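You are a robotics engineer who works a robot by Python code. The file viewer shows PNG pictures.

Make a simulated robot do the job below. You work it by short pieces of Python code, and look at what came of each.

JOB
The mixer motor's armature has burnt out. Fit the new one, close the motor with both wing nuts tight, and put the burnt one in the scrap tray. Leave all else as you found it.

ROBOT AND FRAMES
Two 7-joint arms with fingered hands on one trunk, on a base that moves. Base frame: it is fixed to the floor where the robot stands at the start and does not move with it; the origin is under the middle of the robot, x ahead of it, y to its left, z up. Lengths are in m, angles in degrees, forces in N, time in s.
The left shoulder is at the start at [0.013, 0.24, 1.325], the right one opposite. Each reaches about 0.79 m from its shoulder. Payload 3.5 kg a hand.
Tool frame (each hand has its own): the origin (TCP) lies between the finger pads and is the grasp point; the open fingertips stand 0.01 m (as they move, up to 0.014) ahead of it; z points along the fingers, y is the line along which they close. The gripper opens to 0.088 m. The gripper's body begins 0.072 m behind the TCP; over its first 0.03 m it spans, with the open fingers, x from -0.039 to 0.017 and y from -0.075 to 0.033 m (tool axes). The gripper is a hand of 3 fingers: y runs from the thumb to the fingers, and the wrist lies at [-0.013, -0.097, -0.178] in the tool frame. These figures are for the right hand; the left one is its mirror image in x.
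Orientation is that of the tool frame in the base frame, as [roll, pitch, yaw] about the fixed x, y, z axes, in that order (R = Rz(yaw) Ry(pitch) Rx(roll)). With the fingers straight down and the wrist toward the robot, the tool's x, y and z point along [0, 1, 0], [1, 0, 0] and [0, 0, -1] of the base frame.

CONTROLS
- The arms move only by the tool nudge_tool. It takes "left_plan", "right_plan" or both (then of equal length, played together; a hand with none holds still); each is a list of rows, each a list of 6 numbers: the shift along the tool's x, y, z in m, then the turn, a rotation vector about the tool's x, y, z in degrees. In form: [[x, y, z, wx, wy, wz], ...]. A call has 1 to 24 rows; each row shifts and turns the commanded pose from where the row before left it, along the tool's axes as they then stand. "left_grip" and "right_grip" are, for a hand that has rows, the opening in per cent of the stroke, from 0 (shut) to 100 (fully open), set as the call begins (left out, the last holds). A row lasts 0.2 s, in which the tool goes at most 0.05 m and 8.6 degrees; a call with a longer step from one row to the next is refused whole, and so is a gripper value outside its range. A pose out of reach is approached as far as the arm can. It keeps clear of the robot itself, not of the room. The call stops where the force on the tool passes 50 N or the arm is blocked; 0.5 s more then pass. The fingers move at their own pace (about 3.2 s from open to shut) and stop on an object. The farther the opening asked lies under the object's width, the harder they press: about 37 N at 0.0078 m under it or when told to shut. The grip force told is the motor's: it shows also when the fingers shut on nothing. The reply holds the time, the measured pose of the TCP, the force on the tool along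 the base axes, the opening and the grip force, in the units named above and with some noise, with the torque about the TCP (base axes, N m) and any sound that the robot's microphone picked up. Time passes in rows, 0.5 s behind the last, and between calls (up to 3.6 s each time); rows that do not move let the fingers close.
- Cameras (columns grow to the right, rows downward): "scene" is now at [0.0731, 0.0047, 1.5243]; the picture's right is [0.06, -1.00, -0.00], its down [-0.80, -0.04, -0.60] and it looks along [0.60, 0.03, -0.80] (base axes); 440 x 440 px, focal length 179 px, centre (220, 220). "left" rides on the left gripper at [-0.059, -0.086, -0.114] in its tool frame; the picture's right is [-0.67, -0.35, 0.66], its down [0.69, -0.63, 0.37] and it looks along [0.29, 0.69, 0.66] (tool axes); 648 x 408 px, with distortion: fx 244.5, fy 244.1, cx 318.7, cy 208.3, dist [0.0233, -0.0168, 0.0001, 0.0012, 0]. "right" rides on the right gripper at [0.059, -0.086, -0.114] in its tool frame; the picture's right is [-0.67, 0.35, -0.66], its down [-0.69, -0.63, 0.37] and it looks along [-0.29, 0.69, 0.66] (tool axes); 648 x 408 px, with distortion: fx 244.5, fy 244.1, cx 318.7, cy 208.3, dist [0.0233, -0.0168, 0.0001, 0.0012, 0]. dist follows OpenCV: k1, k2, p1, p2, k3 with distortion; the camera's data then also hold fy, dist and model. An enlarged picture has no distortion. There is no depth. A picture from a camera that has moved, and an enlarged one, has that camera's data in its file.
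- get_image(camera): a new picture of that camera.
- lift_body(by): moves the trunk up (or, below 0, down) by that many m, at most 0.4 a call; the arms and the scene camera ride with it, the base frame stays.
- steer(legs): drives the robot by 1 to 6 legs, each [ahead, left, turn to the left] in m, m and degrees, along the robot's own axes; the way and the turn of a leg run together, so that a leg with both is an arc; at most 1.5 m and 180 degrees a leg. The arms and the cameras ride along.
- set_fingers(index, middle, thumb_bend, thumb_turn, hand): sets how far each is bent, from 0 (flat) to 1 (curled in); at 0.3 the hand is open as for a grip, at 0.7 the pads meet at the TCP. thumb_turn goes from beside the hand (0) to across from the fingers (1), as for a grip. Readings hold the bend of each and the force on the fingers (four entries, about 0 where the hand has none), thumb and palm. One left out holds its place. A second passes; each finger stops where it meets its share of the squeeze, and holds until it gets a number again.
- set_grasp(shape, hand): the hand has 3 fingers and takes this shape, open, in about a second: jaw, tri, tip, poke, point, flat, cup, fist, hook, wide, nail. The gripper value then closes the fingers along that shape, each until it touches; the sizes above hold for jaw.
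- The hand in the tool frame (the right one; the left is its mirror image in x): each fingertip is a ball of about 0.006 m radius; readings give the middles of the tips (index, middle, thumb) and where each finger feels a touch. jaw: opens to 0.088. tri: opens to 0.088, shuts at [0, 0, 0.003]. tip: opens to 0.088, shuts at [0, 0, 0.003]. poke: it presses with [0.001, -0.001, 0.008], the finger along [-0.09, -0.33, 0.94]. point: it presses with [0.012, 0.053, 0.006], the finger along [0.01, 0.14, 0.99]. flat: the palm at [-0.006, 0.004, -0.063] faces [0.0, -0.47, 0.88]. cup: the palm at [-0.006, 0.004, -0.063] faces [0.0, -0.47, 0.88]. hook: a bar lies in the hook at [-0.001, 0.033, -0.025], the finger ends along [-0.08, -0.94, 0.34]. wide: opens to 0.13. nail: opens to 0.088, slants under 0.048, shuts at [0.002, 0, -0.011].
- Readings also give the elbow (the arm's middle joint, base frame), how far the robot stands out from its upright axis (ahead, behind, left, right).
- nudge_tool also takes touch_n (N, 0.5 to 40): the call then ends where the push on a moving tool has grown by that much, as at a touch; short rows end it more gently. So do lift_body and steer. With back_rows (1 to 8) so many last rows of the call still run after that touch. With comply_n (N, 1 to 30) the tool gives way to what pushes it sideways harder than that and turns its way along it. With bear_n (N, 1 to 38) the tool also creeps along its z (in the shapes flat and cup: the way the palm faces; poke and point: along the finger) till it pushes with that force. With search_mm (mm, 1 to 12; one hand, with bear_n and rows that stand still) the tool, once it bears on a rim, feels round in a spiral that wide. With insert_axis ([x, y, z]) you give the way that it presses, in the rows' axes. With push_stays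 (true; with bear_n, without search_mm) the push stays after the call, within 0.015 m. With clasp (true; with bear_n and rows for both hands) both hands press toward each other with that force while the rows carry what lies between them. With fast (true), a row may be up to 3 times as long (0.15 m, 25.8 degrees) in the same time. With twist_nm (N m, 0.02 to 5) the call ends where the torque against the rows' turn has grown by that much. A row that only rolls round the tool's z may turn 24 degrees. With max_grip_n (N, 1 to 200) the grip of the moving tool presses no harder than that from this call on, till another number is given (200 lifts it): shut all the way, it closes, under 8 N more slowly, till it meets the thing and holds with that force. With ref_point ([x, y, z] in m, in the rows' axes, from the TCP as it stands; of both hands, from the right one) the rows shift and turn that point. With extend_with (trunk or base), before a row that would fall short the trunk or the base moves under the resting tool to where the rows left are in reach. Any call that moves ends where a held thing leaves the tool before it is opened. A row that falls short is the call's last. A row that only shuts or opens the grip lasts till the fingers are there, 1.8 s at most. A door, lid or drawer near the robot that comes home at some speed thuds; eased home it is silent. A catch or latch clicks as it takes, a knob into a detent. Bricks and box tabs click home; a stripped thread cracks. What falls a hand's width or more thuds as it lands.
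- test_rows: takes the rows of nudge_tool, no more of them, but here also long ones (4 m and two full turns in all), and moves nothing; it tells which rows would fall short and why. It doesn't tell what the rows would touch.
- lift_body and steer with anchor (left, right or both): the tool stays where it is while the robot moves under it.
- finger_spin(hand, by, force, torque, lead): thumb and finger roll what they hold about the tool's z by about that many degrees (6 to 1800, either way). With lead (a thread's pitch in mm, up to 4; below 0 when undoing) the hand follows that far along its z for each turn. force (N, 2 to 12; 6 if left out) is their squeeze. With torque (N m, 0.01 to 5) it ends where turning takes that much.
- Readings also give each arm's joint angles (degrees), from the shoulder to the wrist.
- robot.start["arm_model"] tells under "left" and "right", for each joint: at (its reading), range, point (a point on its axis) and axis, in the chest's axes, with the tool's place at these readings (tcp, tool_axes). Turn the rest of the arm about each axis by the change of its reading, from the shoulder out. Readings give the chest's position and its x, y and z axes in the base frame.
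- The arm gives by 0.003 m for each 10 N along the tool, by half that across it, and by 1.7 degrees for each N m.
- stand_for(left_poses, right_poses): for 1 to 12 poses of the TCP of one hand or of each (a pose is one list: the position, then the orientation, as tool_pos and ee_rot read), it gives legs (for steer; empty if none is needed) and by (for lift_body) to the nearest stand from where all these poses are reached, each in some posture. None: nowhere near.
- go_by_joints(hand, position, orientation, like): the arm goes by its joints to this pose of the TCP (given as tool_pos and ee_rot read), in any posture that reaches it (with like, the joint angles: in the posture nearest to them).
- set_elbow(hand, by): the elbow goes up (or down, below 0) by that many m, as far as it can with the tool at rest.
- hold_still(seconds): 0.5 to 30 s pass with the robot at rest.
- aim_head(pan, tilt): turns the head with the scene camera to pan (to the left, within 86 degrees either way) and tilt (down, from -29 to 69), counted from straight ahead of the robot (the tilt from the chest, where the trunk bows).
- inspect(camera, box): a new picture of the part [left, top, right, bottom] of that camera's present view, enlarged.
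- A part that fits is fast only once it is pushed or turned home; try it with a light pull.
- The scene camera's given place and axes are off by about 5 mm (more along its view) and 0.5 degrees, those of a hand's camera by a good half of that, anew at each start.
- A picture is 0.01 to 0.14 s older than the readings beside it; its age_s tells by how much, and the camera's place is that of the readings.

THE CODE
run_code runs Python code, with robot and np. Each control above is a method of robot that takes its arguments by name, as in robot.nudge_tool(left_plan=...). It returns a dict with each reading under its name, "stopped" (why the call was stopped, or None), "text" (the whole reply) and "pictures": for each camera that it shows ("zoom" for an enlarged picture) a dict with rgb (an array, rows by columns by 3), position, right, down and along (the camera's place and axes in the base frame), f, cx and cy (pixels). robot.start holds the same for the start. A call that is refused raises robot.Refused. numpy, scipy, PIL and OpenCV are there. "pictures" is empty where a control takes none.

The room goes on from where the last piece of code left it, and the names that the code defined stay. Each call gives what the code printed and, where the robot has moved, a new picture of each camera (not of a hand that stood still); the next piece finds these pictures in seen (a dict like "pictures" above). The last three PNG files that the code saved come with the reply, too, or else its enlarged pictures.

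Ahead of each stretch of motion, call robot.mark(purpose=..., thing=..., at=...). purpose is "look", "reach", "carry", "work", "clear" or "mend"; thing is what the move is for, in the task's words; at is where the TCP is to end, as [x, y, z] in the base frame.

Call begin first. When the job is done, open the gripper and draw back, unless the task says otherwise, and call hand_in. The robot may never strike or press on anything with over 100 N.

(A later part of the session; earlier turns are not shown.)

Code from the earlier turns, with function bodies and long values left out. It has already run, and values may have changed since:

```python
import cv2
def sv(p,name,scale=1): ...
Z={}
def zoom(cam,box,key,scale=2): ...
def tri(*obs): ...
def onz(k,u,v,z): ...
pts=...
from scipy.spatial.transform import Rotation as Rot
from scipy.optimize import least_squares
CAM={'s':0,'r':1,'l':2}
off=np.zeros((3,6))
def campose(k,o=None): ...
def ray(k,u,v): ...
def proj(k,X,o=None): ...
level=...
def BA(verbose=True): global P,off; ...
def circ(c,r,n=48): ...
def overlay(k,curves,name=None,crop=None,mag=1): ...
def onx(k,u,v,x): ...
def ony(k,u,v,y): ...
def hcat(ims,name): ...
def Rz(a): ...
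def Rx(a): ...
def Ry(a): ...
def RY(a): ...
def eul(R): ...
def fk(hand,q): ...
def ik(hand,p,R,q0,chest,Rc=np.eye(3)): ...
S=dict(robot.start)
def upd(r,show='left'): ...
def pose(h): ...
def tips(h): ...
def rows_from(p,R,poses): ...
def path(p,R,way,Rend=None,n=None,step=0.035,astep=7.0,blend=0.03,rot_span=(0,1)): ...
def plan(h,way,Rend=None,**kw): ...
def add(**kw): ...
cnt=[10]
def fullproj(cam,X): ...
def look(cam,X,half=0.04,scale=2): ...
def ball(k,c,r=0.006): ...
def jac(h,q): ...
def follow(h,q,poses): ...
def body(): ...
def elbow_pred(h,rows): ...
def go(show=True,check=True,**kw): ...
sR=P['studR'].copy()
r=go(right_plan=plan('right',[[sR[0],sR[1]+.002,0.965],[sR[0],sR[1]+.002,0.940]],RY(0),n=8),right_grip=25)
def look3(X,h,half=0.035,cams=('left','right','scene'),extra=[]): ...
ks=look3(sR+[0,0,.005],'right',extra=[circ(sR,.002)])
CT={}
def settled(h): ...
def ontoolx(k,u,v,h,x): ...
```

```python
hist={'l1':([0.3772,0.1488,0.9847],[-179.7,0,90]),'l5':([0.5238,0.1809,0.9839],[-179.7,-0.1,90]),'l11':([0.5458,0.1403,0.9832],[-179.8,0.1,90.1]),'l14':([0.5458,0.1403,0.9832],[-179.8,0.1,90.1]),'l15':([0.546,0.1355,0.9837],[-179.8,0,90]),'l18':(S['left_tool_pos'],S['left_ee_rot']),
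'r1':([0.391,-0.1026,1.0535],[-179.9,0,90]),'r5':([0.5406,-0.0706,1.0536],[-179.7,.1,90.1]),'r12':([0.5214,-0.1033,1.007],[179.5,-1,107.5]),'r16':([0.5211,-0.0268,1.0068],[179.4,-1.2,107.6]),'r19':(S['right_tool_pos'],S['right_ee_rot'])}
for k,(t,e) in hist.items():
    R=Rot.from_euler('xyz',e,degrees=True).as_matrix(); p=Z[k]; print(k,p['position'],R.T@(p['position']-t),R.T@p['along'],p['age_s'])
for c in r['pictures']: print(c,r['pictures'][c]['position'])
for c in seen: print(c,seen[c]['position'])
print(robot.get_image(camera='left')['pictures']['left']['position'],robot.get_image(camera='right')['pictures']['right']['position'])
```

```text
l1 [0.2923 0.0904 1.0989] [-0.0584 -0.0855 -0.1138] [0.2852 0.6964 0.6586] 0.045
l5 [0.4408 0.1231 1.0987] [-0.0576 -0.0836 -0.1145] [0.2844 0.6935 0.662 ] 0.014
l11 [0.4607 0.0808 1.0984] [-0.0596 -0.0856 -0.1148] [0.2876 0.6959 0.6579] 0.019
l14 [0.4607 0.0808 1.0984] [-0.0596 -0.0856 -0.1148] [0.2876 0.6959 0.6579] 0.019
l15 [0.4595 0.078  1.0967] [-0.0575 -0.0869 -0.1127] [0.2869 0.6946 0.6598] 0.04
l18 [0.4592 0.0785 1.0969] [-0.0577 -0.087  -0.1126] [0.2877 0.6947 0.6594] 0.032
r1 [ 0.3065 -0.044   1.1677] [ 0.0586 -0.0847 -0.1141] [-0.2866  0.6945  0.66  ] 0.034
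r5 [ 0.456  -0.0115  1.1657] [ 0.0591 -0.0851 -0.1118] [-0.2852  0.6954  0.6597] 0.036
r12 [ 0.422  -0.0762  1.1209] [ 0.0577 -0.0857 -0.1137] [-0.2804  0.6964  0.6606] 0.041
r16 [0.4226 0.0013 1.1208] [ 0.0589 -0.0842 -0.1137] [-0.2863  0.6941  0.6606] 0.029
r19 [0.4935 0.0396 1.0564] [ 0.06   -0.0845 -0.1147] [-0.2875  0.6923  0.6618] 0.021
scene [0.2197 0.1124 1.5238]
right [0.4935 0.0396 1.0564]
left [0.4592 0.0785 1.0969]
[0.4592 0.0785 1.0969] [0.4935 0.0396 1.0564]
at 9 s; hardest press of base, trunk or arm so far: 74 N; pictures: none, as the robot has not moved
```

```python
CMD={'right':(np.array([0.5777,-0.0193,0.9414]),RY(0)),'left':(np.array([0.545,0.1365,0.9833]),pose('left')[1])}
def plan(h,way,Rend=None,**kw):
    p,R=CMD[h]; return rows_from(p,R,path(p,R,way,Rend,**kw))
def prow(h,poses): return rows_from(*CMD[h],poses)
_go=go
def go(**kw):
    before={h:pose(h)[0]-CMD[h][0] for h in CMD}
    r=_go(**kw)
    for h in CMD:
        if h+'_plan' in kw:
            p,R=CMD[h]
            for w in kw[h+'_plan']: p=p+R@np.array(w[:3]); R=R@Rot.from_rotvec(np.radians(w[3:])).as_matrix()
            if r['stopped'] or 'bear_n' in kw or 'comply_n' in kw: p,R=pose(h)
            CMD[h]=(p,R)
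            if kw.get('show',True): print('  cmd',p,eul(R).round(1),'read-cmd mm',((pose(h)[0]-p)*1000).round(1),'cam-cmd',((settled(h)[0]-p)*1000).round(1))
    return r
CT['right']=(np.array([0.0589,-0.0848,-0.1136]),CT['right'][1]); CT['left']=(np.array([-0.0583,-0.0854,-0.1139]),CT['left'][1])
ZB=0.9085; HUB={'right':np.array([-0.0015,0,0]),'left':np.array([0.0018,0,0])}
still=lambda n:[[0.]*6]*n
def nutpose(h,stud,rise,yaw):
    R=RY(yaw); return np.array([stud[0],stud[1],ZB+0.0103+rise])-R@HUB[h],R
p,R=nutpose('right',sR,0,0)
r=go(right_plan=plan('right',[p+[0,0,.012],p],R,n=5),touch_n=6)
ks=look3(sR+[0,0,-.004],'right',0.03,cams=('left','right'),extra=[circ(sR,.002)])
```

```text
t 11.0 stopped: None
  right {'tool_pos': [0.5745, -0.0222, 0.9194], 'ee_rot': [179.9, -0.1, 90.0], 'force': [-0.9, -0.2, 0.7], 'torque': [-0.03, 0.01, -0.02], 'opening': 0.0211, 'grip_force': 0.0, 'finger forces': [0.1, 0.0, 0.0, 0.1, 0.0, 0.0], 'fingertips': [[0.0051, 0.0175, 0.0032], [-0.0082, 0.0173, 0.0032], [0.0003, -0.0178, 0.0031]]}
  extra {"right joints allow a turn about the tool's z of": [40.0, -290.0]}
  elbows [0.2481, -0.1906, 1.0411] [0.2535, 0.322, 1.0365] base [0.1484, 0.1095, 0.0] right edge y -0.259 chest [0.1207, 0.11, 1.3236]
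  cmd [ 0.5769 -0.0211  0.9188] [180.   0.  90.] read-cmd mm [-2.4 -1.1  0.6] cam-cmd [-3.3 -0.5  0.1]
at 11 s; hardest press of base, trunk or arm so far: 74 N; pictures: scene, right, l21.png, r22.png
```

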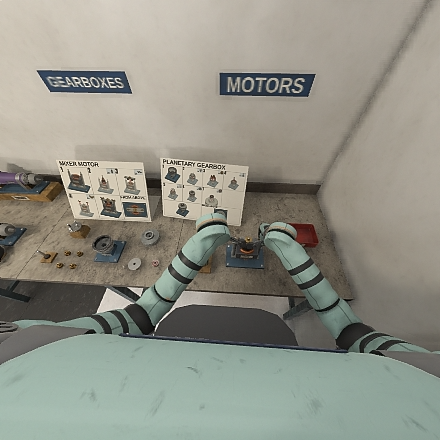

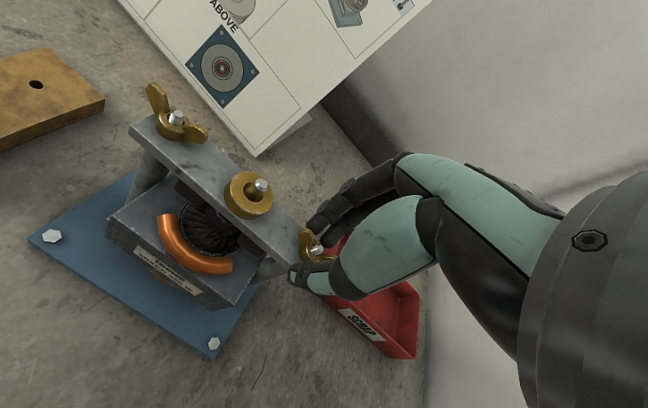

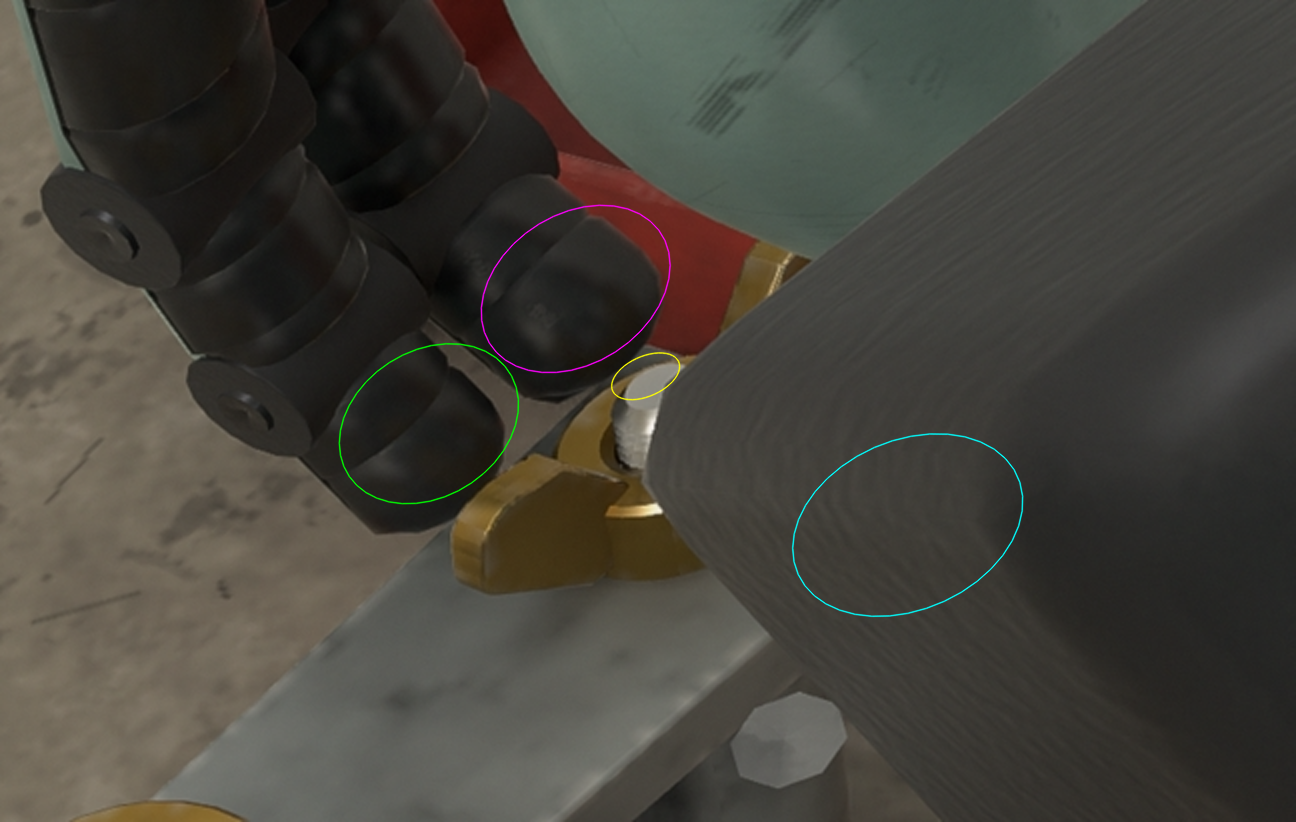

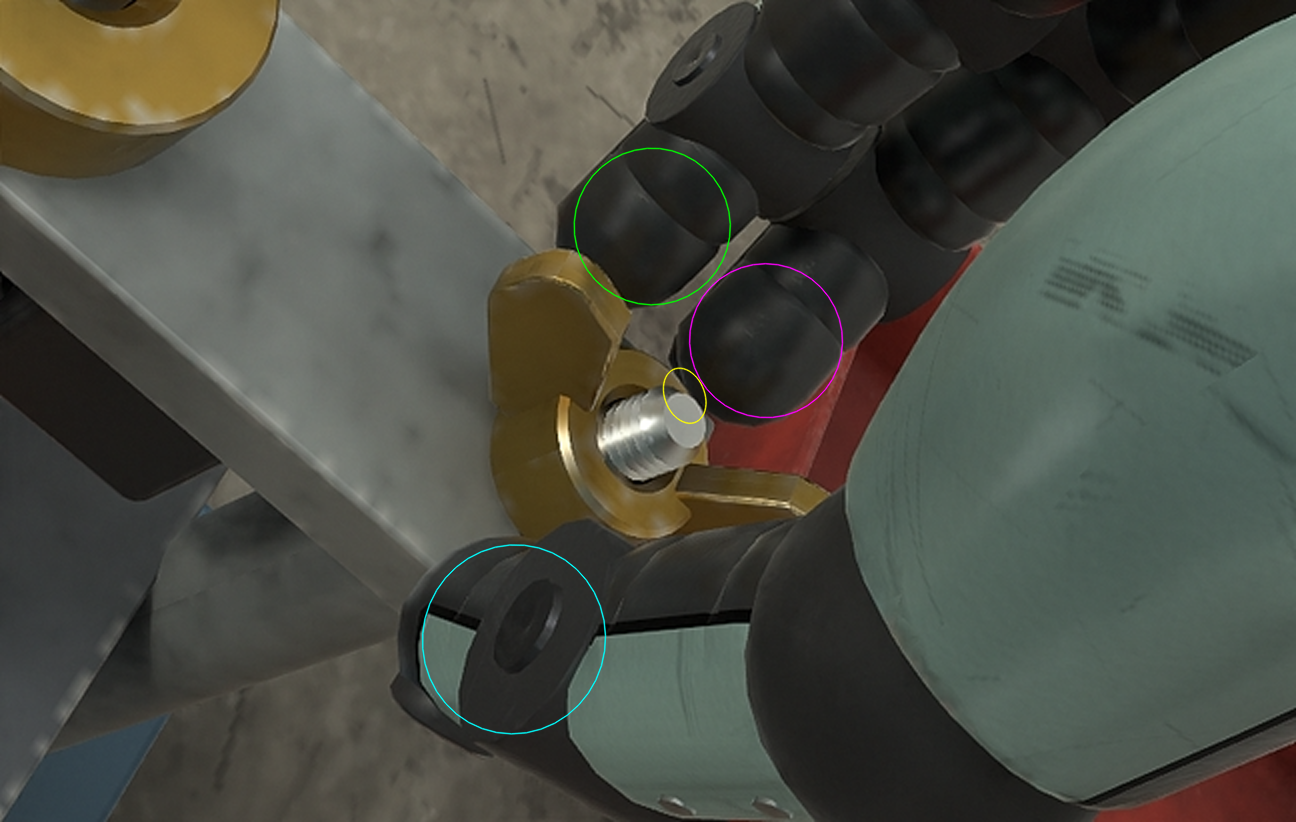

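```python
zoom('right',[10,60,400,370],'r23')
print({n:proj('r23',P[n]).round().tolist() for n in ['studL','studR','shaft','brFL','boltFL','boltFR','hole','cardc','cardcorner','statFL','statFR']})
```

```text
{'studL': [558.0, 138.0], 'studR': [925.0, 487.0], 'shaft': [775.0, 320.0], 'brFL': [434.0, 167.0], 'boltFL': [233.0, 456.0], 'boltFR': [652.0, 734.0], 'hole': [179.0, 62.0], 'cardc': [671.0, 29.0], 'cardcorner': [873.0, 129.0], 'statFL': [388.0, 402.0], 'statFR': [704.0, 634.0]}
at 11 s; hardest press of base, trunk or arm so far: 74 N; pictures: r23.png
```

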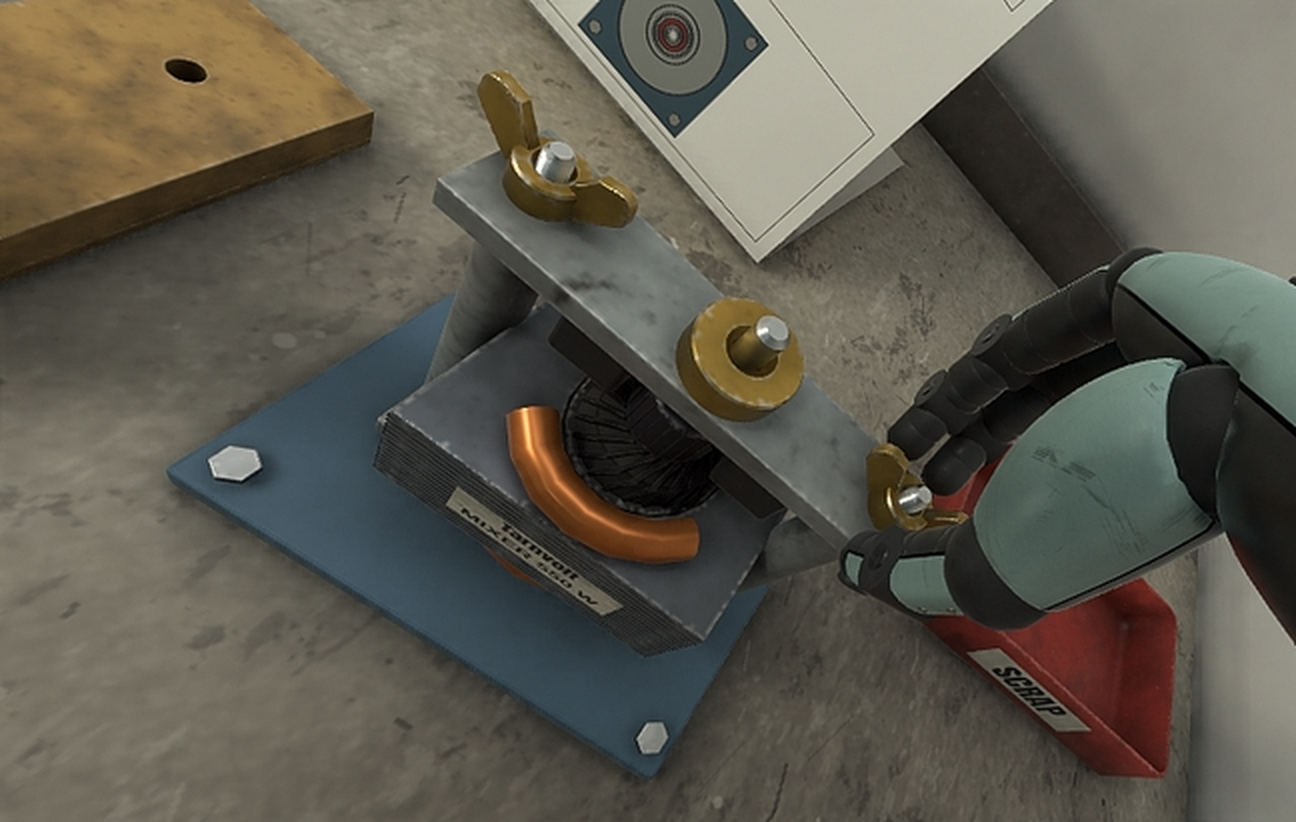

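```python
add(studL=[('r23',561,152)],studR=[('r22',687,419),('r23',925,494)],shaft=[('r23',774,331)],brFL=[('r23',438,180)],boltFL=[('r23',235,462)],boltFR=[('r23',652,738)],hole=[('r23',186,70)],cardc=[('r23',673,36)],cardcorner=[('r23',874,133)],statFL=[('r23',390,410)],statFR=[('r23',703,639)],blkBR=[('r23',373,112)])
D={}
def grp(k): return (k[0],)+tuple(np.round(Z[k]['position'],4))
def campose(k,o=None,d=None):
    p=Z[k]; o=(off if o is None else o)[CAM[k[0]]]+(D if d is None else d).get(grp(k),0)
    if '_R' not in p:
        u,_,vt=np.linalg.svd(np.array([p['right'],p['down'],p['along']]).T); p['_R']=u@vt
    R=p['_R']; return np.array(p['position'])+R@o[:3], R@cv2.Rodrigues(o[3:])[0]
def proj(k,X,o=None,d=None):
    p=Z[k];c,R=campose(k,o,d);q=(np.array(X)-c)@R
    return np.stack([p['cx']+p['f']*q[...,0]/q[...,2],p['cy']+p['f']*q[...,1]/q[...,2]],-1)*p['scale']
HN={'l':'left','r':'right'}
def toolof(k,o=None,d=None):
    c,R=campose(k,o,d); m=(off if o is None else o)[CAM[k[0]]]; t,Rt=CT[HN[k[0]]]
    tc=t+Rt@m[:3]; Rc=Rt@cv2.Rodrigues(m[3:])[0]; RT=R@Rc.T; return c-RT@tc,RT
hist['r23']=(S['right_tool_pos'],S['right_ee_rot'])
tipobs=[('l7',408,96,[-0.0044,0.0486,0.0014]),('l7',354,157,[0.0092,0.0499,0.003]),('r3',722,357,[0.0046,0.0492,0.0023]),('r3',803,443,[-0.0089,0.0501,0.003]),
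 ('r22',641,226,[0.0051,0.0175,0.0032]),('r22',759,342,[-0.0082,0.0173,0.0032]),('l14',663,281,[-0.0051,0.0168,0.0027]),('l14',577,372,[0.0088,0.0172,0.0034]),('r22',505,632,[0.0003,-0.0178,0.0031]),('l14',699,510,[-0.0004,-0.0181,0.0018])]
def BA2():
    global off,P,D
    names=list(pts); G=sorted({grp(o[0]) for n in names for o in pts[n]}); ng=len(G)
    byk={}
    for i,n in enumerate(names):
        for k,u,v in pts[n]: byk.setdefault(k,[]).append((i,u,v))
    byk={k:np.array(v) for k,v in byk.items()}
    x0=np.concatenate([off.ravel(),np.zeros(6*ng)]+[P[n] for n in names])
    sig=np.array([[.004,.004,.007]+[np.radians(.5)]*3,[.0025,.0025,.004]+[np.radians(.3)]*3,[.0025,.0025,.004]+[np.radians(.3)]*3]); sg=np.array([.0009]*3+[np.radians(.12)]*3)
    def f(x):
        o=x[:18].reshape(3,6); dd=x[18:18+6*ng].reshape(-1,6); d=dict(zip(G,dd)); X=x[18+6*ng:].reshape(-1,3); r=[(o/sig).ravel(),(dd/sg).ravel()]
        for k,a in byk.items():
            Xi=X[a[:,0].astype(int)]; spx=np.hypot(1.0,0.00015*Z[k]['f']*Z[k]['scale']/np.linalg.norm(Xi-Z[k]['position'],axis=1))
            r.append(((proj(k,Xi,o,d)-a[:,1:])/spx[:,None]).ravel())
        for k,u,v,t in tipobs:
            p,R=toolof(k,o,d); r.append((proj(k,p+R@t,o,d)-[u,v])/(0.0005*Z[k]['f']*2/0.16))
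        for k,(t,e) in hist.items():
            if grp(k) in d and k!='l14': r.append((toolof(k,o,d)[0]-t)/0.0009)
        for g in level:
            z=np.array([X[names.index(n)][2] for n in g]); r.append((z-z.mean())/0.0002)
        return np.concatenate(r)
    s=least_squares(f,x0,loss='soft_l1',x_scale=1e-3,max_nfev=25)
    off=s.x[:18].reshape(3,6); D=dict(zip(G,s.x[18:18+6*ng].reshape(-1,6))); P=dict(zip(names,s.x[18+6*ng:].reshape(-1,3)))
    print('cost',s.cost,len(s.fun)); print(off[:,:3]*1000,np.degrees(off[:,3:]))
    for g in G: print(g[0],(D[g][:3]*1000).round(1),np.degrees(D[g][3:]).round(2))
BA2()
for n in P: print(n,P[n],end='; ')
print()
for k,(t,e) in hist.items():
    if grp(k) in D: p,R=toolof(k); print(k,p,((p-t)*1000).round(1),eul(R).round(2),e)
```

```text
cost 116.2019966437588 500
[[-3.072   7.3121 -6.8526]
 [-2.9438  3.6331 -0.2152]
 [ 1.0847  2.0606 -7.5009]] [[-0.0562 -0.3915 -0.1427]
 [ 0.0975 -0.0383  0.0706]
 [-0.0147 -0.1433  0.2507]]
l [-0.3  0.2 -0.1] [-0.01 -0.05  0.02]
l [0.3 0.2 0. ] [ 0.08 -0.01  0.11]
l [-1.1 -0.9 -0.2] [-0.02 -0.01 -0.07]
l [1.  0.  0.6] [-0.05  0.05 -0.  ]
r [ 0.  -0.2  0.3] [ 0.04  0.04 -0.01]
r [-0.4 -0.2  0.4] [-0.02  0.11 -0.01]
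r [-0.1 -0.  -0.6] [-0.02 -0.04  0.07]
r [ 1.3  0.5 -0.1] [-0.01 -0.04  0.  ]
r [ 0.7 -0.5 -0.1] [ 0.07 -0.01 -0.05]
s [-0.2  0.2  0. ] [ 0.04 -0.    0.04]
s [-0.   0.   0.1] [-0.01 -0.    0.  ]
s [ 0.2 -0.   0.2] [-0.03  0.   -0.02]
s [-0.1  0.  -0.4] [-0.01 -0.02 -0.03]
studL [0.5748 0.0803 0.9231]; studR [ 0.575  -0.0233  0.9233]; shaft [0.5753 0.0285 0.9285]; brFL [0.561  0.0909 0.9094]; brFR [ 0.5613 -0.0338  0.9094]; brFLb [0.5617 0.0913 0.9019]; brFRb [ 0.5616 -0.0339  0.902 ]; statFL [0.5392 0.0731 0.8613]; statFR [ 0.5396 -0.0162  0.8613]; boltFR [ 0.5305 -0.046   0.7776]; boltFL [0.5301 0.1036 0.7775]; boltBL [0.6202 0.1038 0.7775]; boltBR [ 0.6204 -0.0458  0.7775]; hole [0.6093 0.2081 0.7822]; blkBR [0.6431 0.1781 0.7821]; blkFR [0.4853 0.1776 0.7822]; blkFL [0.4847 0.2367 0.7821]; blkFRb [0.4855 0.1781 0.7631]; blkFLb [0.4849 0.2375 0.7631]; blkBL [0.6439 0.2371 0.7821]; cardc [0.7751 0.1531 0.8077]; cardcorner [0.7885 0.0514 0.8494]; labTL [0.5384 0.0533 0.8489]; labTR [0.5384 0.0037 0.8489]; scrapBL [ 0.6402 -0.1706  0.774 ]; scrapTL [ 0.6412 -0.1713  0.7966]; newtop [0.5195 0.2078 0.9193]; 
l1 [0.3771 0.1491 0.9848] [-0.1  0.3  0.1] [-179.73   -0.05   90.01] [-179.7, 0, 90]
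l5 [0.525  0.1812 0.9838] [ 1.2  0.3 -0.1] [-179.54    0.07   90.03] [-179.7, -0.1, 90]
l11 [0.5454 0.1389 0.9831] [-0.4 -1.4 -0.1] [-179.71   -0.07   90.14] [-179.8, 0.1, 90.1]
l14 [0.5454 0.1389 0.9831] [-0.4 -1.4 -0.1] [-179.71   -0.07   90.14] [-179.8, 0.1, 90.1]
l15 [0.545  0.1366 0.9836] [-1.   1.1 -0.1] [-179.66   -0.09   90.09] [-179.8, 0, 90]
r1 [ 0.3915 -0.1029  1.0539] [ 0.5 -0.3  0.4] [-179.95    0.02   90.01] [-179.9, 0, 90]
r5 [ 0.5405 -0.0714  1.0524] [-0.1 -0.8 -1.2] [-179.73   -0.01   90.15] [-179.7, 0.1, 90.1]
r12 [ 0.5213 -0.1035  1.0066] [-0.1 -0.2 -0.4] [179.38  -1.17 107.72] [179.5, -1, 107.5]
r16 [ 0.521  -0.0264  1.007 ] [-0.1  0.4  0.2] [179.48  -1.25 107.6 ] [179.4, -1.2, 107.6]
r23 [ 0.5742 -0.0215  0.9196] [-0.3  0.7  0.2] [180.    -0.18  89.91] [179.9, -0.1, 90.0]
at 11 s; hardest press of base, trunk or arm so far: 74 N; pictures: none, as the robot has not moved
```

```python
robot.mark(purpose='work',thing='right wing nut',at=[0.576,-0.021,0.919])
r=go(right_plan=still(3),right_grip=0,max_grip_n=20); print(r['text'])
k=look('right',P['studR'],0.03)
```

```text
t 12.9 stopped: None
  right {'tool_pos': [0.5755, -0.0202, 0.9189], 'ee_rot': [179.9, -0.1, 90.0], 'force': [1.1, 3.2, -0.7], 'torque': [-0.05, -0.04, -0.02], 'opening': 0.0045, 'grip_force': 19.5, 'finger forces': [8.8, 7.7, 0.1, 0.0, 15.1, 0.0], 'fingertips': [[0.0056, 0.0057, 0.0028], [-0.01, 0.0106, 0.0039], [0.0044, -0.0061, 0.0019]]}
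  extra {'left_mean force': [0.35, -0.02, -0.02], 'right_mean force': [0.42, 0.81, 0.07], 'right_touch': [[0.0046, 0.0034, 0.0026], [-0.0063, 0.0067, 0.0042], [0.0021, -0.0026, 0.0015]], "right joints allow a turn about the tool's z of": [40.0, -290.0]}
  elbows [0.245, -0.1916, 1.0385] [0.2544, 0.3197, 1.0379] base [0.1484, 0.1096, 0.0] right edge y -0.257 chest [0.1211, 0.1105, 1.3236]
  cmd [ 0.5769 -0.0211  0.9188] [180.   0.  90.] read-cmd mm [-1.4  0.9  0.1] cam-cmd [-2.6  0.6  0.1]
time_s: 12.9
left_tool_pos: [0.5453, 0.1368, 0.9821]
left_ee_rot: [-179.8, 0.1, 90.0]
left_force: [0.2, -0.6, 0.6]
left_mean force: [0.35, -0.02, -0.02]
left_torque: [0.01, -0.02, 0.0]
left_opening: 0.0236
left_grip_force: 0.1
left_shape: jaw
left_bend: [0.6, 0.6, 0.59, 1.0]
left_finger forces: [0.0, 0.1, 0.0, 0.1, 0.0, 0.0]
left_fingertips: [[-0.0051, 0.0168, 0.0027], [0.0088, 0.0172, 0.0034], [-0.0004, -0.0181, 0.0018]]
left_joint angles: [14.3, -1.4, -34.5, 110.6, 20.9, -113.0, 72.1]
left_elbow: [0.2544, 0.3197, 1.0379]
right_tool_pos: [0.5755, -0.0202, 0.9189]
right_ee_rot: [179.9, -0.1, 90.0]
right_force: [1.1, 3.2, -0.7]
right_mean force: [0.42, 0.81, 0.07]
right_torque: [-0.05, -0.04, -0.02]
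right_opening: 0.0045
right_grip_force: 19.5
right_shape: jaw
right_bend: [0.7, 0.66, 0.69, 1.0]
right_finger forces: [8.8, 7.7, 0.1, 0.0, 15.1, 0.0]
right_fingertips: [[0.0056, 0.0057, 0.0028], [-0.01, 0.0106, 0.0039], [0.0044, -0.0061, 0.0019]]
right_touch: [[0.0046, 0.0034, 0.0026], [-0.0063, 0.0067, 0.0042], [0.0021, -0.0026, 0.0015]]
right_joint angles: [11.3, 14.8, -28.7, 106.2, 24.8, -91.7, 62.8]
right_elbow: [0.245, -0.1916, 1.0385]
right joints allow a turn about the tool's z of: [40.0, -290.0]
trunk travel left (down, up): [-0.397, 0.057]
robot x, y, heading: [0.1484, 0.1096, 0.0]
stands out: [0.472, 0.262, 0.303, 0.367]
chest position: [0.1211, 0.1105, 1.3236]
chest axes: [[0.9999, 0.0005, -0.0114], [-0.0005, 1.0, 0.0], [0.0114, 0.0, 0.9999]]
head pan, tilt: [3.2, 52.4]
hardest press of base, trunk or arm so far: 74 N
stops so far: 1
at 13 s; hardest press of base, trunk or arm so far: 74 N; pictures: scene, right, r23.png
```

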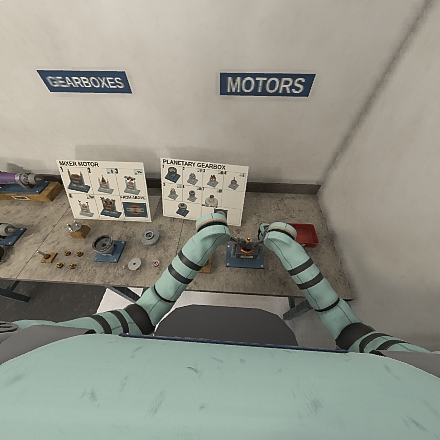

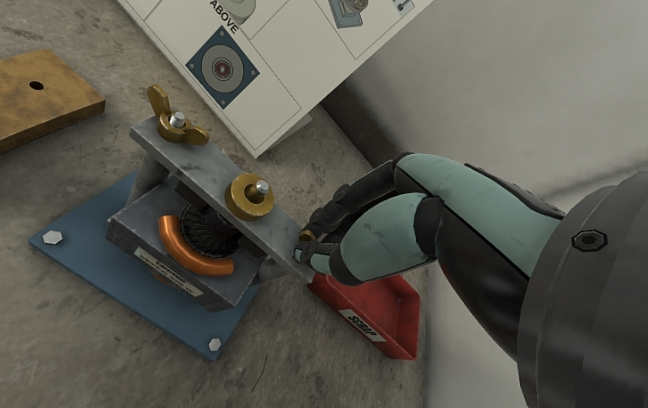

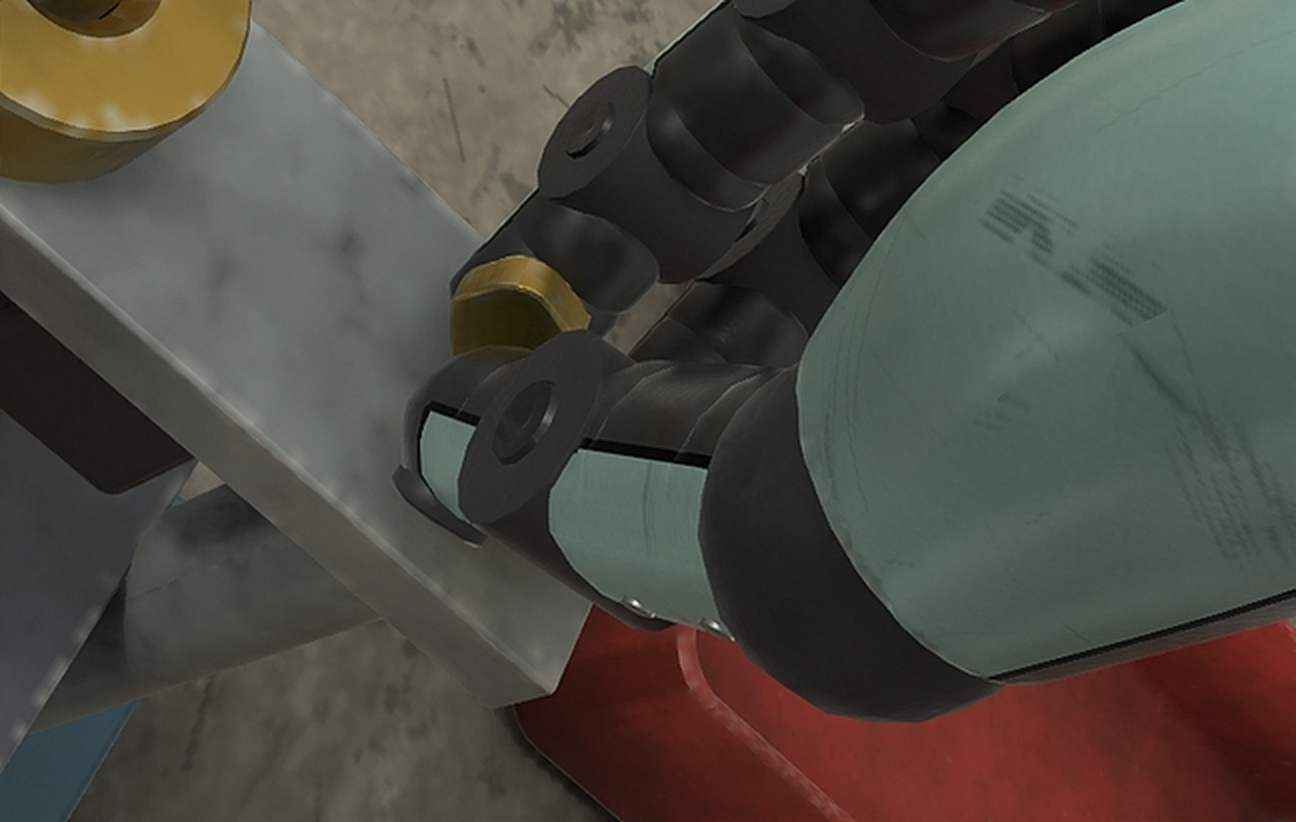

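```python
cnt[0]=30
zoom('right',[10,60,400,370],'r24')
Z['r23']=dict(Z['r22'],f=Z['r24']['f'],cx=Z['r24']['cx'],cy=Z['r24']['cy'])
import os; os.remove('r24.png')
def turn_poses(h,c,ang,n,dz=0):
    p,R=CMD[h]; c=np.array([c[0],c[1],p[2]])
    return [(c+Rz(a)@(p-c)+[0,0,dz*a/ang],Rz(a)@R) for a in np.linspace(0,ang,n+1)[1:]]
cR=CMD['right'][0]+RY(0)@np.array([-0.0035,0.0005,0]); print(cR)
r=go(right_plan=prow('right',turn_poses('right',cR,36,9)),twist_nm=0.3); print(r['right_torque'])
ks=look3(P['studR']+[0,0,-.004],None,0.03,cams=('left','right'))
```

```text
[ 0.5774 -0.0246  0.9188]
Traceback (most recent call last):
  File "code25", line 10, in <module>
    r=go(right_plan=prow('right',turn_poses('right',cR,36,9)),twist_nm=0.3); print(r['right_torque'])
  File "code21", line 9, in go
    r=_go(**kw)
  File "code18", line 15, in go
    assert e[:,1].min()>-0.265,('elbow',e[:,1].min())
           ^^^^^^^^^^^^^^^^^^^
AssertionError: ('elbow', np.float64(-0.2686491541099153))
at 13 s; hardest press of base, trunk or arm so far: 74 N; pictures: 081_zoom.png
```

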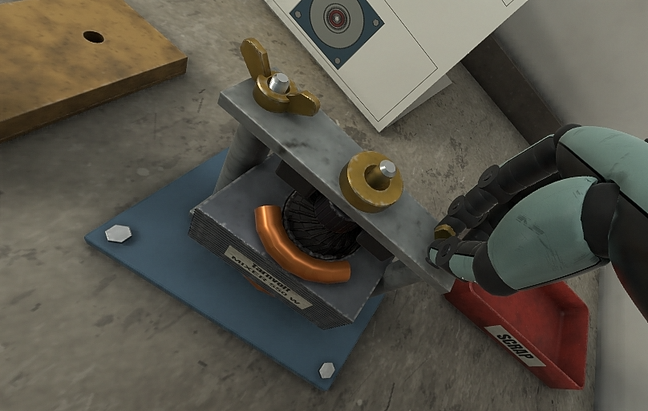

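```python
r=go(right_plan=prow('right',turn_poses('right',cR,30,8)),twist_nm=0.3)
def view(X,half=0.03,cams=('left','right'),extra=[],h=None,name='v.png',mag=0.5):
    ks=[look(c,X,half) for c in cams]
    for k in ks: os.remove(k+'.png')
    hcat([overlay(k,[ball(k,t) for t in (tips(h) if h else [])]+extra,mag=mag) for k in ks],name); print(ks); return ks
ks=view(P['studR']+[0,0,-.004])
```

```text
t 14.9 stopped: None
  right {'tool_pos': [0.5727, -0.0177, 0.9218], 'ee_rot': [179.9, -0.1, 119.7], 'force': [-1.6, 6.4, 1.1], 'torque': [-0.02, -0.01, 0.02], 'opening': 0.0041, 'grip_force': 21.1, 'finger forces': [8.4, 8.6, 0.0, 0.0, 19.4, 0.0], 'fingertips': [[0.0037, 0.0054, 0.0033], [-0.0117, 0.0095, 0.0023], [0.0, -0.0053, 0.0013]]}
  extra {'right_touch': [[0.0048, 0.0021, 0.0032], [-0.0099, 0.0072, 0.0045], [-0.0017, -0.002, 0.0033]], "right joints allow a turn about the tool's z of": [70.0, -260.0]}
  elbows [0.2701, -0.2592, 1.0696] [0.2534, 0.3207, 1.0374] base [0.1484, 0.1096, 0.0] right edge y -0.329 chest [0.1202, 0.1093, 1.3234]
  cmd [ 0.5752 -0.0219  0.9188] [180.   0. 120.] read-cmd mm [-2.5  4.2  3. ] cam-cmd [-2.9  2.   3.8]
['l31', 'r32']
at 15 s; hardest press of base, trunk or arm so far: 74 N; pictures: scene, right, v.png
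```

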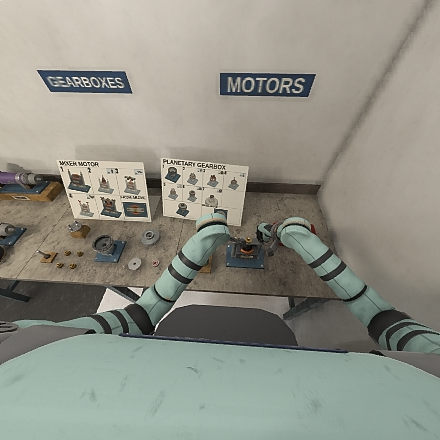

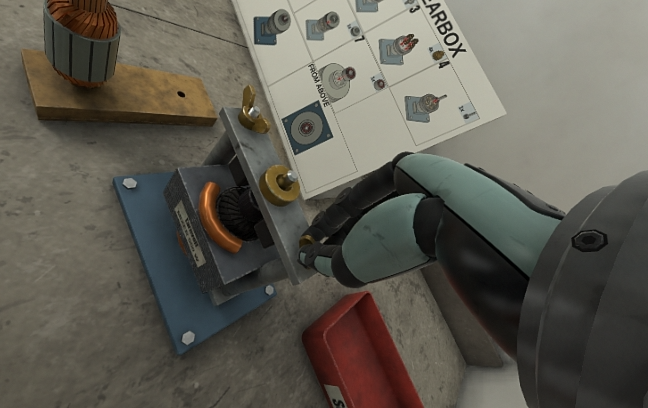

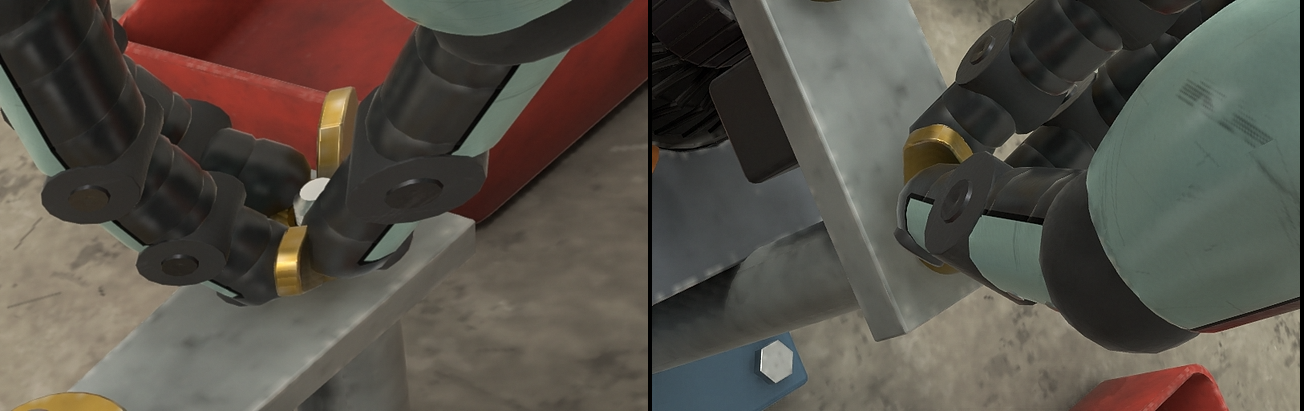

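```python
def est(h): return (pose(h)[0]+settled(h)[0])/2
def sync(h,d=(0,0,0)): CMD[h]=(est(h)+d,CMD[h][1])
ST={'right':np.array([0.5755,-0.0235]),'left':np.array([0.5752,0.0803])}; ZB=0.9094
sync('right',(0,-0.001,0))
TH=np.array([0.0003,-0.0290,0.0040])
def thumb_pose(h,ang,z,yaw,rad=0.0155,c=None):
    c=ST[h] if c is None else c; R=RY(yaw); a=np.radians(ang)
    return np.array([c[0]+rad*np.cos(a),c[1]+rad*np.sin(a),z])-R@TH,R
p,R=thumb_pose('right',205,ZB+0.0125,22)
r=go(right_plan=still(2)+plan('right',[p],R,n=5),right_grip=50)
print(tips('right'))
ks=view(P['studR']+[0,0,-.004],h='right')
```

```text
t 19.4 stopped: None
  right {'tool_pos': [0.59, -0.0201, 0.9222], 'ee_rot': [-179.8, -0.1, 112.1], 'force': [-0.9, -0.1, -0.1], 'torque': [0.02, -0.02, 0.05], 'opening': 0.0436, 'grip_force': 0.0, 'finger forces': [0.0, 0.1, 0.1, 0.1, 0.0, 0.1], 'fingertips': [[0.0041, 0.0277, 0.0031], [-0.0086, 0.028, 0.0031], [-0.0006, -0.0298, 0.0025]]}
  extra {"right joints allow a turn about the tool's z of": [60.0, -270.0]}
  elbows [0.2746, -0.2404, 1.0628] [0.2534, 0.3207, 1.0374] base [0.1484, 0.1095, 0.0] right edge y -0.312 chest [0.1215, 0.1078, 1.3228]
  cmd [ 0.5885 -0.0195  0.9259] [-180.    0.  112.] read-cmd mm [ 1.5 -0.6 -3.7] cam-cmd [ 1.  -1.1 -4.3]
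[[ 0.6141 -0.0059  0.919 ]
 [ 0.6192 -0.0175  0.919 ]
 [ 0.5626 -0.0319  0.9198]]
['l33', 'r34']
at 19 s; hardest press of base, trunk or arm so far: 74 N; pictures: scene, right, v.png
```

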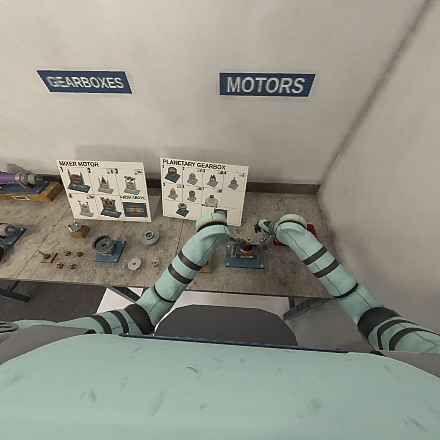

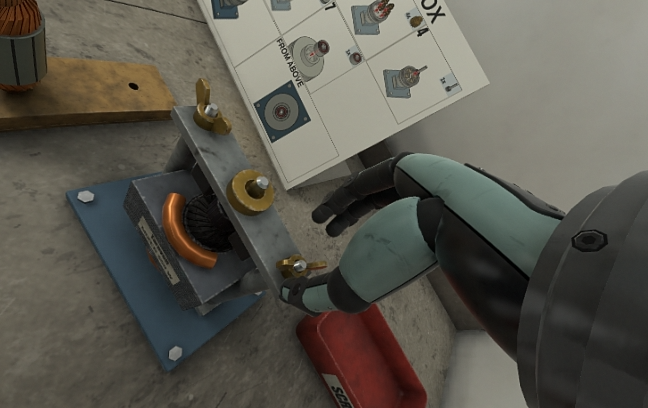

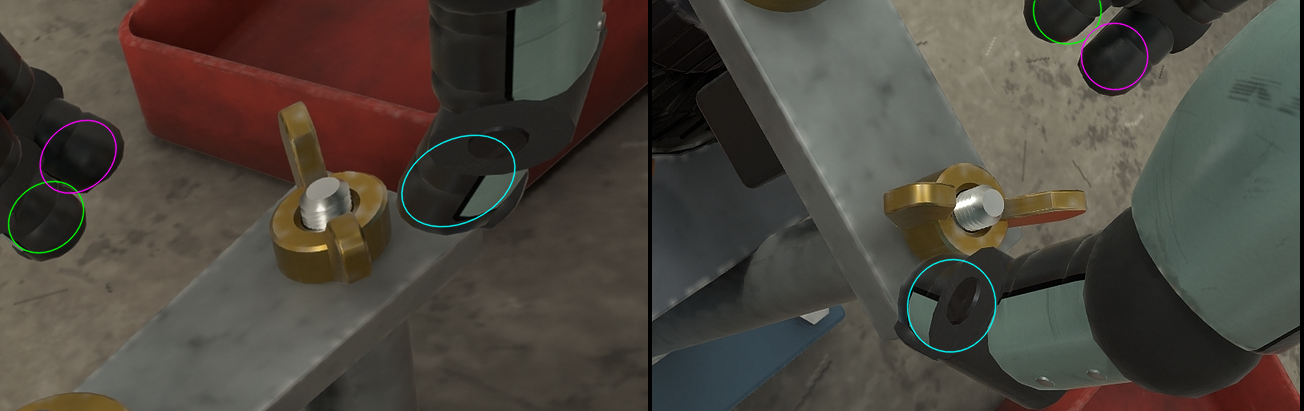

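```python
def circle(h,deg,z1,per=30,rad=0.0155,**kw):
    global TH
    TH=np.array(S[h+'_fingertips'][2]); p,R=CMD[h]; t=p+R@TH; d=t[:2]-ST[h]; a0=np.degrees(np.arctan2(d[1],d[0])); r0=np.linalg.norm(d); yaw=eul(R)[2]-90
    n=int(np.ceil(abs(deg)/per)); z0=kw.pop('z0',t[2])
    ps=[thumb_pose(h,a0+deg*i/n,z0+(z1-z0)*i/n+(t[2]-z0)*max(0,1-i/2),yaw,rad+(r0-rad)*max(0,1-i/2)) for i in range(1,n+1)]
    r=go(**{h+'_plan':prow(h,ps)},**kw); thumb(h); return r
def thumb(h):
    t=tips(h)[2]+est(h)-pose(h)[0]; d=t[:2]-ST[h]; print('  thumb r',round(np.linalg.norm(d)*1000,1),'ang',round(np.degrees(np.arctan2(d[1],d[0]))%360),'height',round((t[2]-ZB)*1000,1))
WING=np.array([[0.0068,0.0015],[0.0165,0.0110],[0.0168,0.015],[0.0152,0.0178],[0.0125,0.0185],[0.0092,0.0167],[0.005,0.008]])
def nutmodel(c,z,ang,R=np.eye(3)):
    u=np.array([np.cos(np.radians(ang)),np.sin(np.radians(ang)),0]); v=np.array([-u[1],u[0],0]); o=np.array([c[0],c[1],z]); cs=[circ([0,0,0],.00675),circ([0,0,.0075],.00675)]
    for s in(1,-1):
        a=s*np.outer(WING[:,0],u)+np.outer(WING[:,1],[0,0,1]); cs.append(np.vstack([a+.0013*v,(a-.0013*v)[::-1]]))
    return [o+c_@R.T for c_ in cs]
sync('right')
r=circle('right',360+20,ZB+0.0135,z0=ZB+0.0125,touch_n=10)
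ks=view(P['studR']+[0,0,-.002],0.022,mag=0.6)
```

```text
t 24.1 stopped: None
  right {'tool_pos': [0.593, -0.0253, 0.9274], 'ee_rot': [-179.9, 0.0, 112.1], 'force': [1.3, 0.4, 0.3], 'torque': [0.07, 0.02, 0.03], 'opening': 0.0432, 'grip_force': 0.0, 'finger forces': [0.1, 0.0, 0.0, 0.0, 0.9, 0.0], 'fingertips': [[0.0041, 0.0277, 0.0031], [-0.0086, 0.028, 0.0031], [-0.0018, -0.0283, 0.0035]]}
  extra {'right_touch': [None, None, [0.0042, -0.0293, 0.0012]], "right joints allow a turn about the tool's z of": [60.0, -270.0]}
  elbows [0.2787, -0.2397, 1.0638] [0.2542, 0.321, 1.0365] base [0.1484, 0.1095, 0.0] right edge y -0.315 chest [0.1218, 0.1077, 1.3228]
  cmd [ 0.5936 -0.0242  0.9254] [180.   0. 112.] read-cmd mm [-0.6 -1.1  2. ] cam-cmd [-1.   0.5  0.2]
  thumb r 15.6 ang 238 height 13.6
['l35', 'r36']
at 24 s; hardest press of base, trunk or arm so far: 74 N; pictures: scene, right, v.png
```

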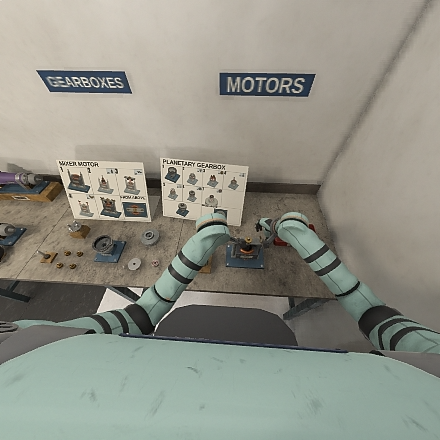

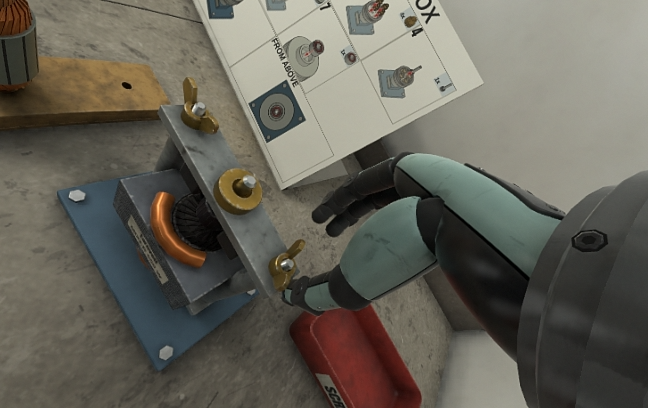

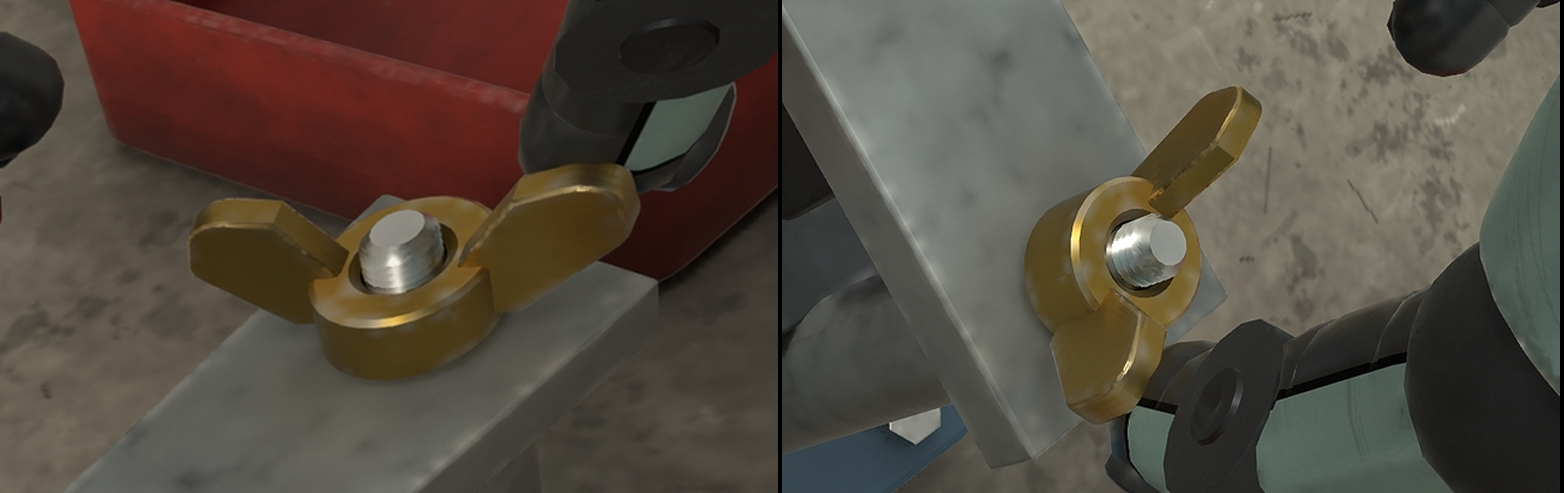

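```python
def anchor(k,u,v,X):
    """shift this pose's camera sideways so that X falls on (u,v)"""
    for _ in range(3):
        c,R=campose(k); z=(np.array(X)-c)@R[:,2]; e=(proj(k,X)-[u,v])/(Z[k]['f']*Z[k]['scale'])*z
        D[grp(k)]=D.get(grp(k),np.zeros(6))+np.r_[e,0,0,0,0]
sT=P['studR']
anchor('l35',398/.6,228/.6,sT); anchor('r36',(1168-782)/.6,240/.6,sT)
anchor('l33',320/.5,190/.5,sT); anchor('r34',(993-652)/.5,203/.5,sT)
hcat([overlay('l35',nutmodel(sT,ZB+0.0013,31),crop=[280,230,1100,680],mag=.8),overlay('r36',nutmodel(sT,ZB+0.0013,31),crop=[350,100,850,740],mag=.8),overlay('r34',nutmodel(sT,ZB+0.0001,140),crop=[440,290,900,560],mag=1.0)],'v.png')
```

```text
at 24 s; hardest press of base, trunk or arm so far: 74 N; pictures: v.png
```

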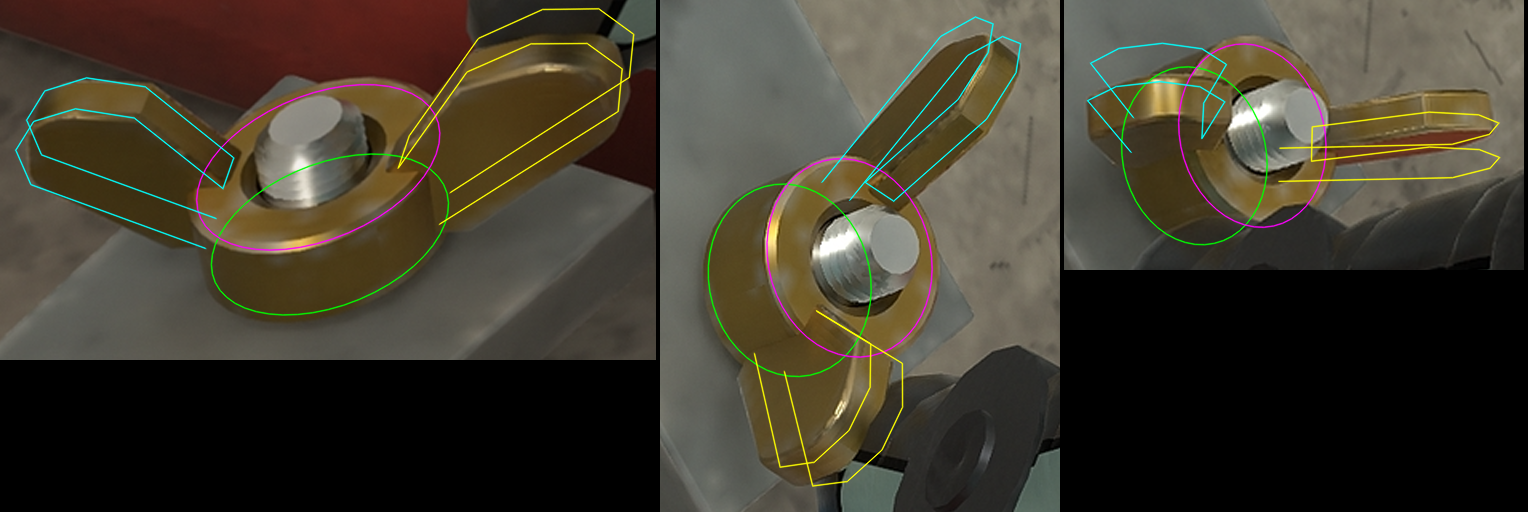

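```python
WING=np.array([[0.007,0.002],[0.0088,0.002],[0.0165,0.0105],[0.0168,0.014],[0.0152,0.0168],[0.0125,0.0175],[0.0092,0.0157],[0.005,0.008]])
def nutmodel(c,z,ang,R=np.eye(3)):
    u=np.array([np.cos(np.radians(ang)),np.sin(np.radians(ang)),0]); v=np.array([-u[1],u[0],0]); o=np.array([c[0],c[1],z]); cs=[circ([0,0,0.0003],.007),circ([0,0,.0073],.007)]
    for s in(1,-1):
        a=s*np.outer(WING[:,0],u)+np.outer(WING[:,1],[0,0,1]); cs.append(np.vstack([a+.0014*v,(a-.0014*v)[::-1]]))
    return [o+c_@R.T for c_ in cs]
CMD['right']=(CMD['right'][0]+[0,0,0.0005],CMD['right'][1])
S['right_fingertips'][2]=[-0.0008,-0.029,0.003]
r=circle('right',720,ZB+0.0155,per=36,z0=ZB+0.0135)
ks=view(sT+[0,0,0.001],0.022,mag=0.6,extra=[circ(sT,.002)]+nutmodel(sT,ZB+.0033,26)[:2])
```

```text
t 28.6 stopped: None
  right {'tool_pos': [0.5946, -0.0208, 0.9319], 'ee_rot': [-179.9, -0.1, 111.8], 'force': [3.7, 6.8, 7.6], 'torque': [-0.01, 0.2, -0.13], 'opening': 0.0457, 'grip_force': 0.1, 'finger forces': [0.1, 0.1, 0.0, 0.0, 10.3, 0.0], 'fingertips': [[0.0041, 0.0277, 0.0031], [-0.0086, 0.028, 0.0031], [0.0081, -0.0254, 0.0004]]}
  extra {'right_touch': [None, None, [0.0045, -0.0265, 0.0052]], "right joints allow a turn about the tool's z of": [60.0, -270.0]}
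  elbows [0.277, -0.2396, 1.0662] [0.2542, 0.321, 1.0365] base [0.1484, 0.1096, 0.0] right edge y -0.31 chest [0.1208, 0.1095, 1.323]
  cmd [ 0.5933 -0.0246  0.9279] [180.   0. 112.] read-cmd mm [1.3 3.8 4. ] cam-cmd [1.7 3.2 3.5]
  thumb r 7.3 ang 176 height 21.9
['l37', 'r38']
at 29 s; hardest press of base, trunk or arm so far: 74 N; pictures: scene, right, v.png
```

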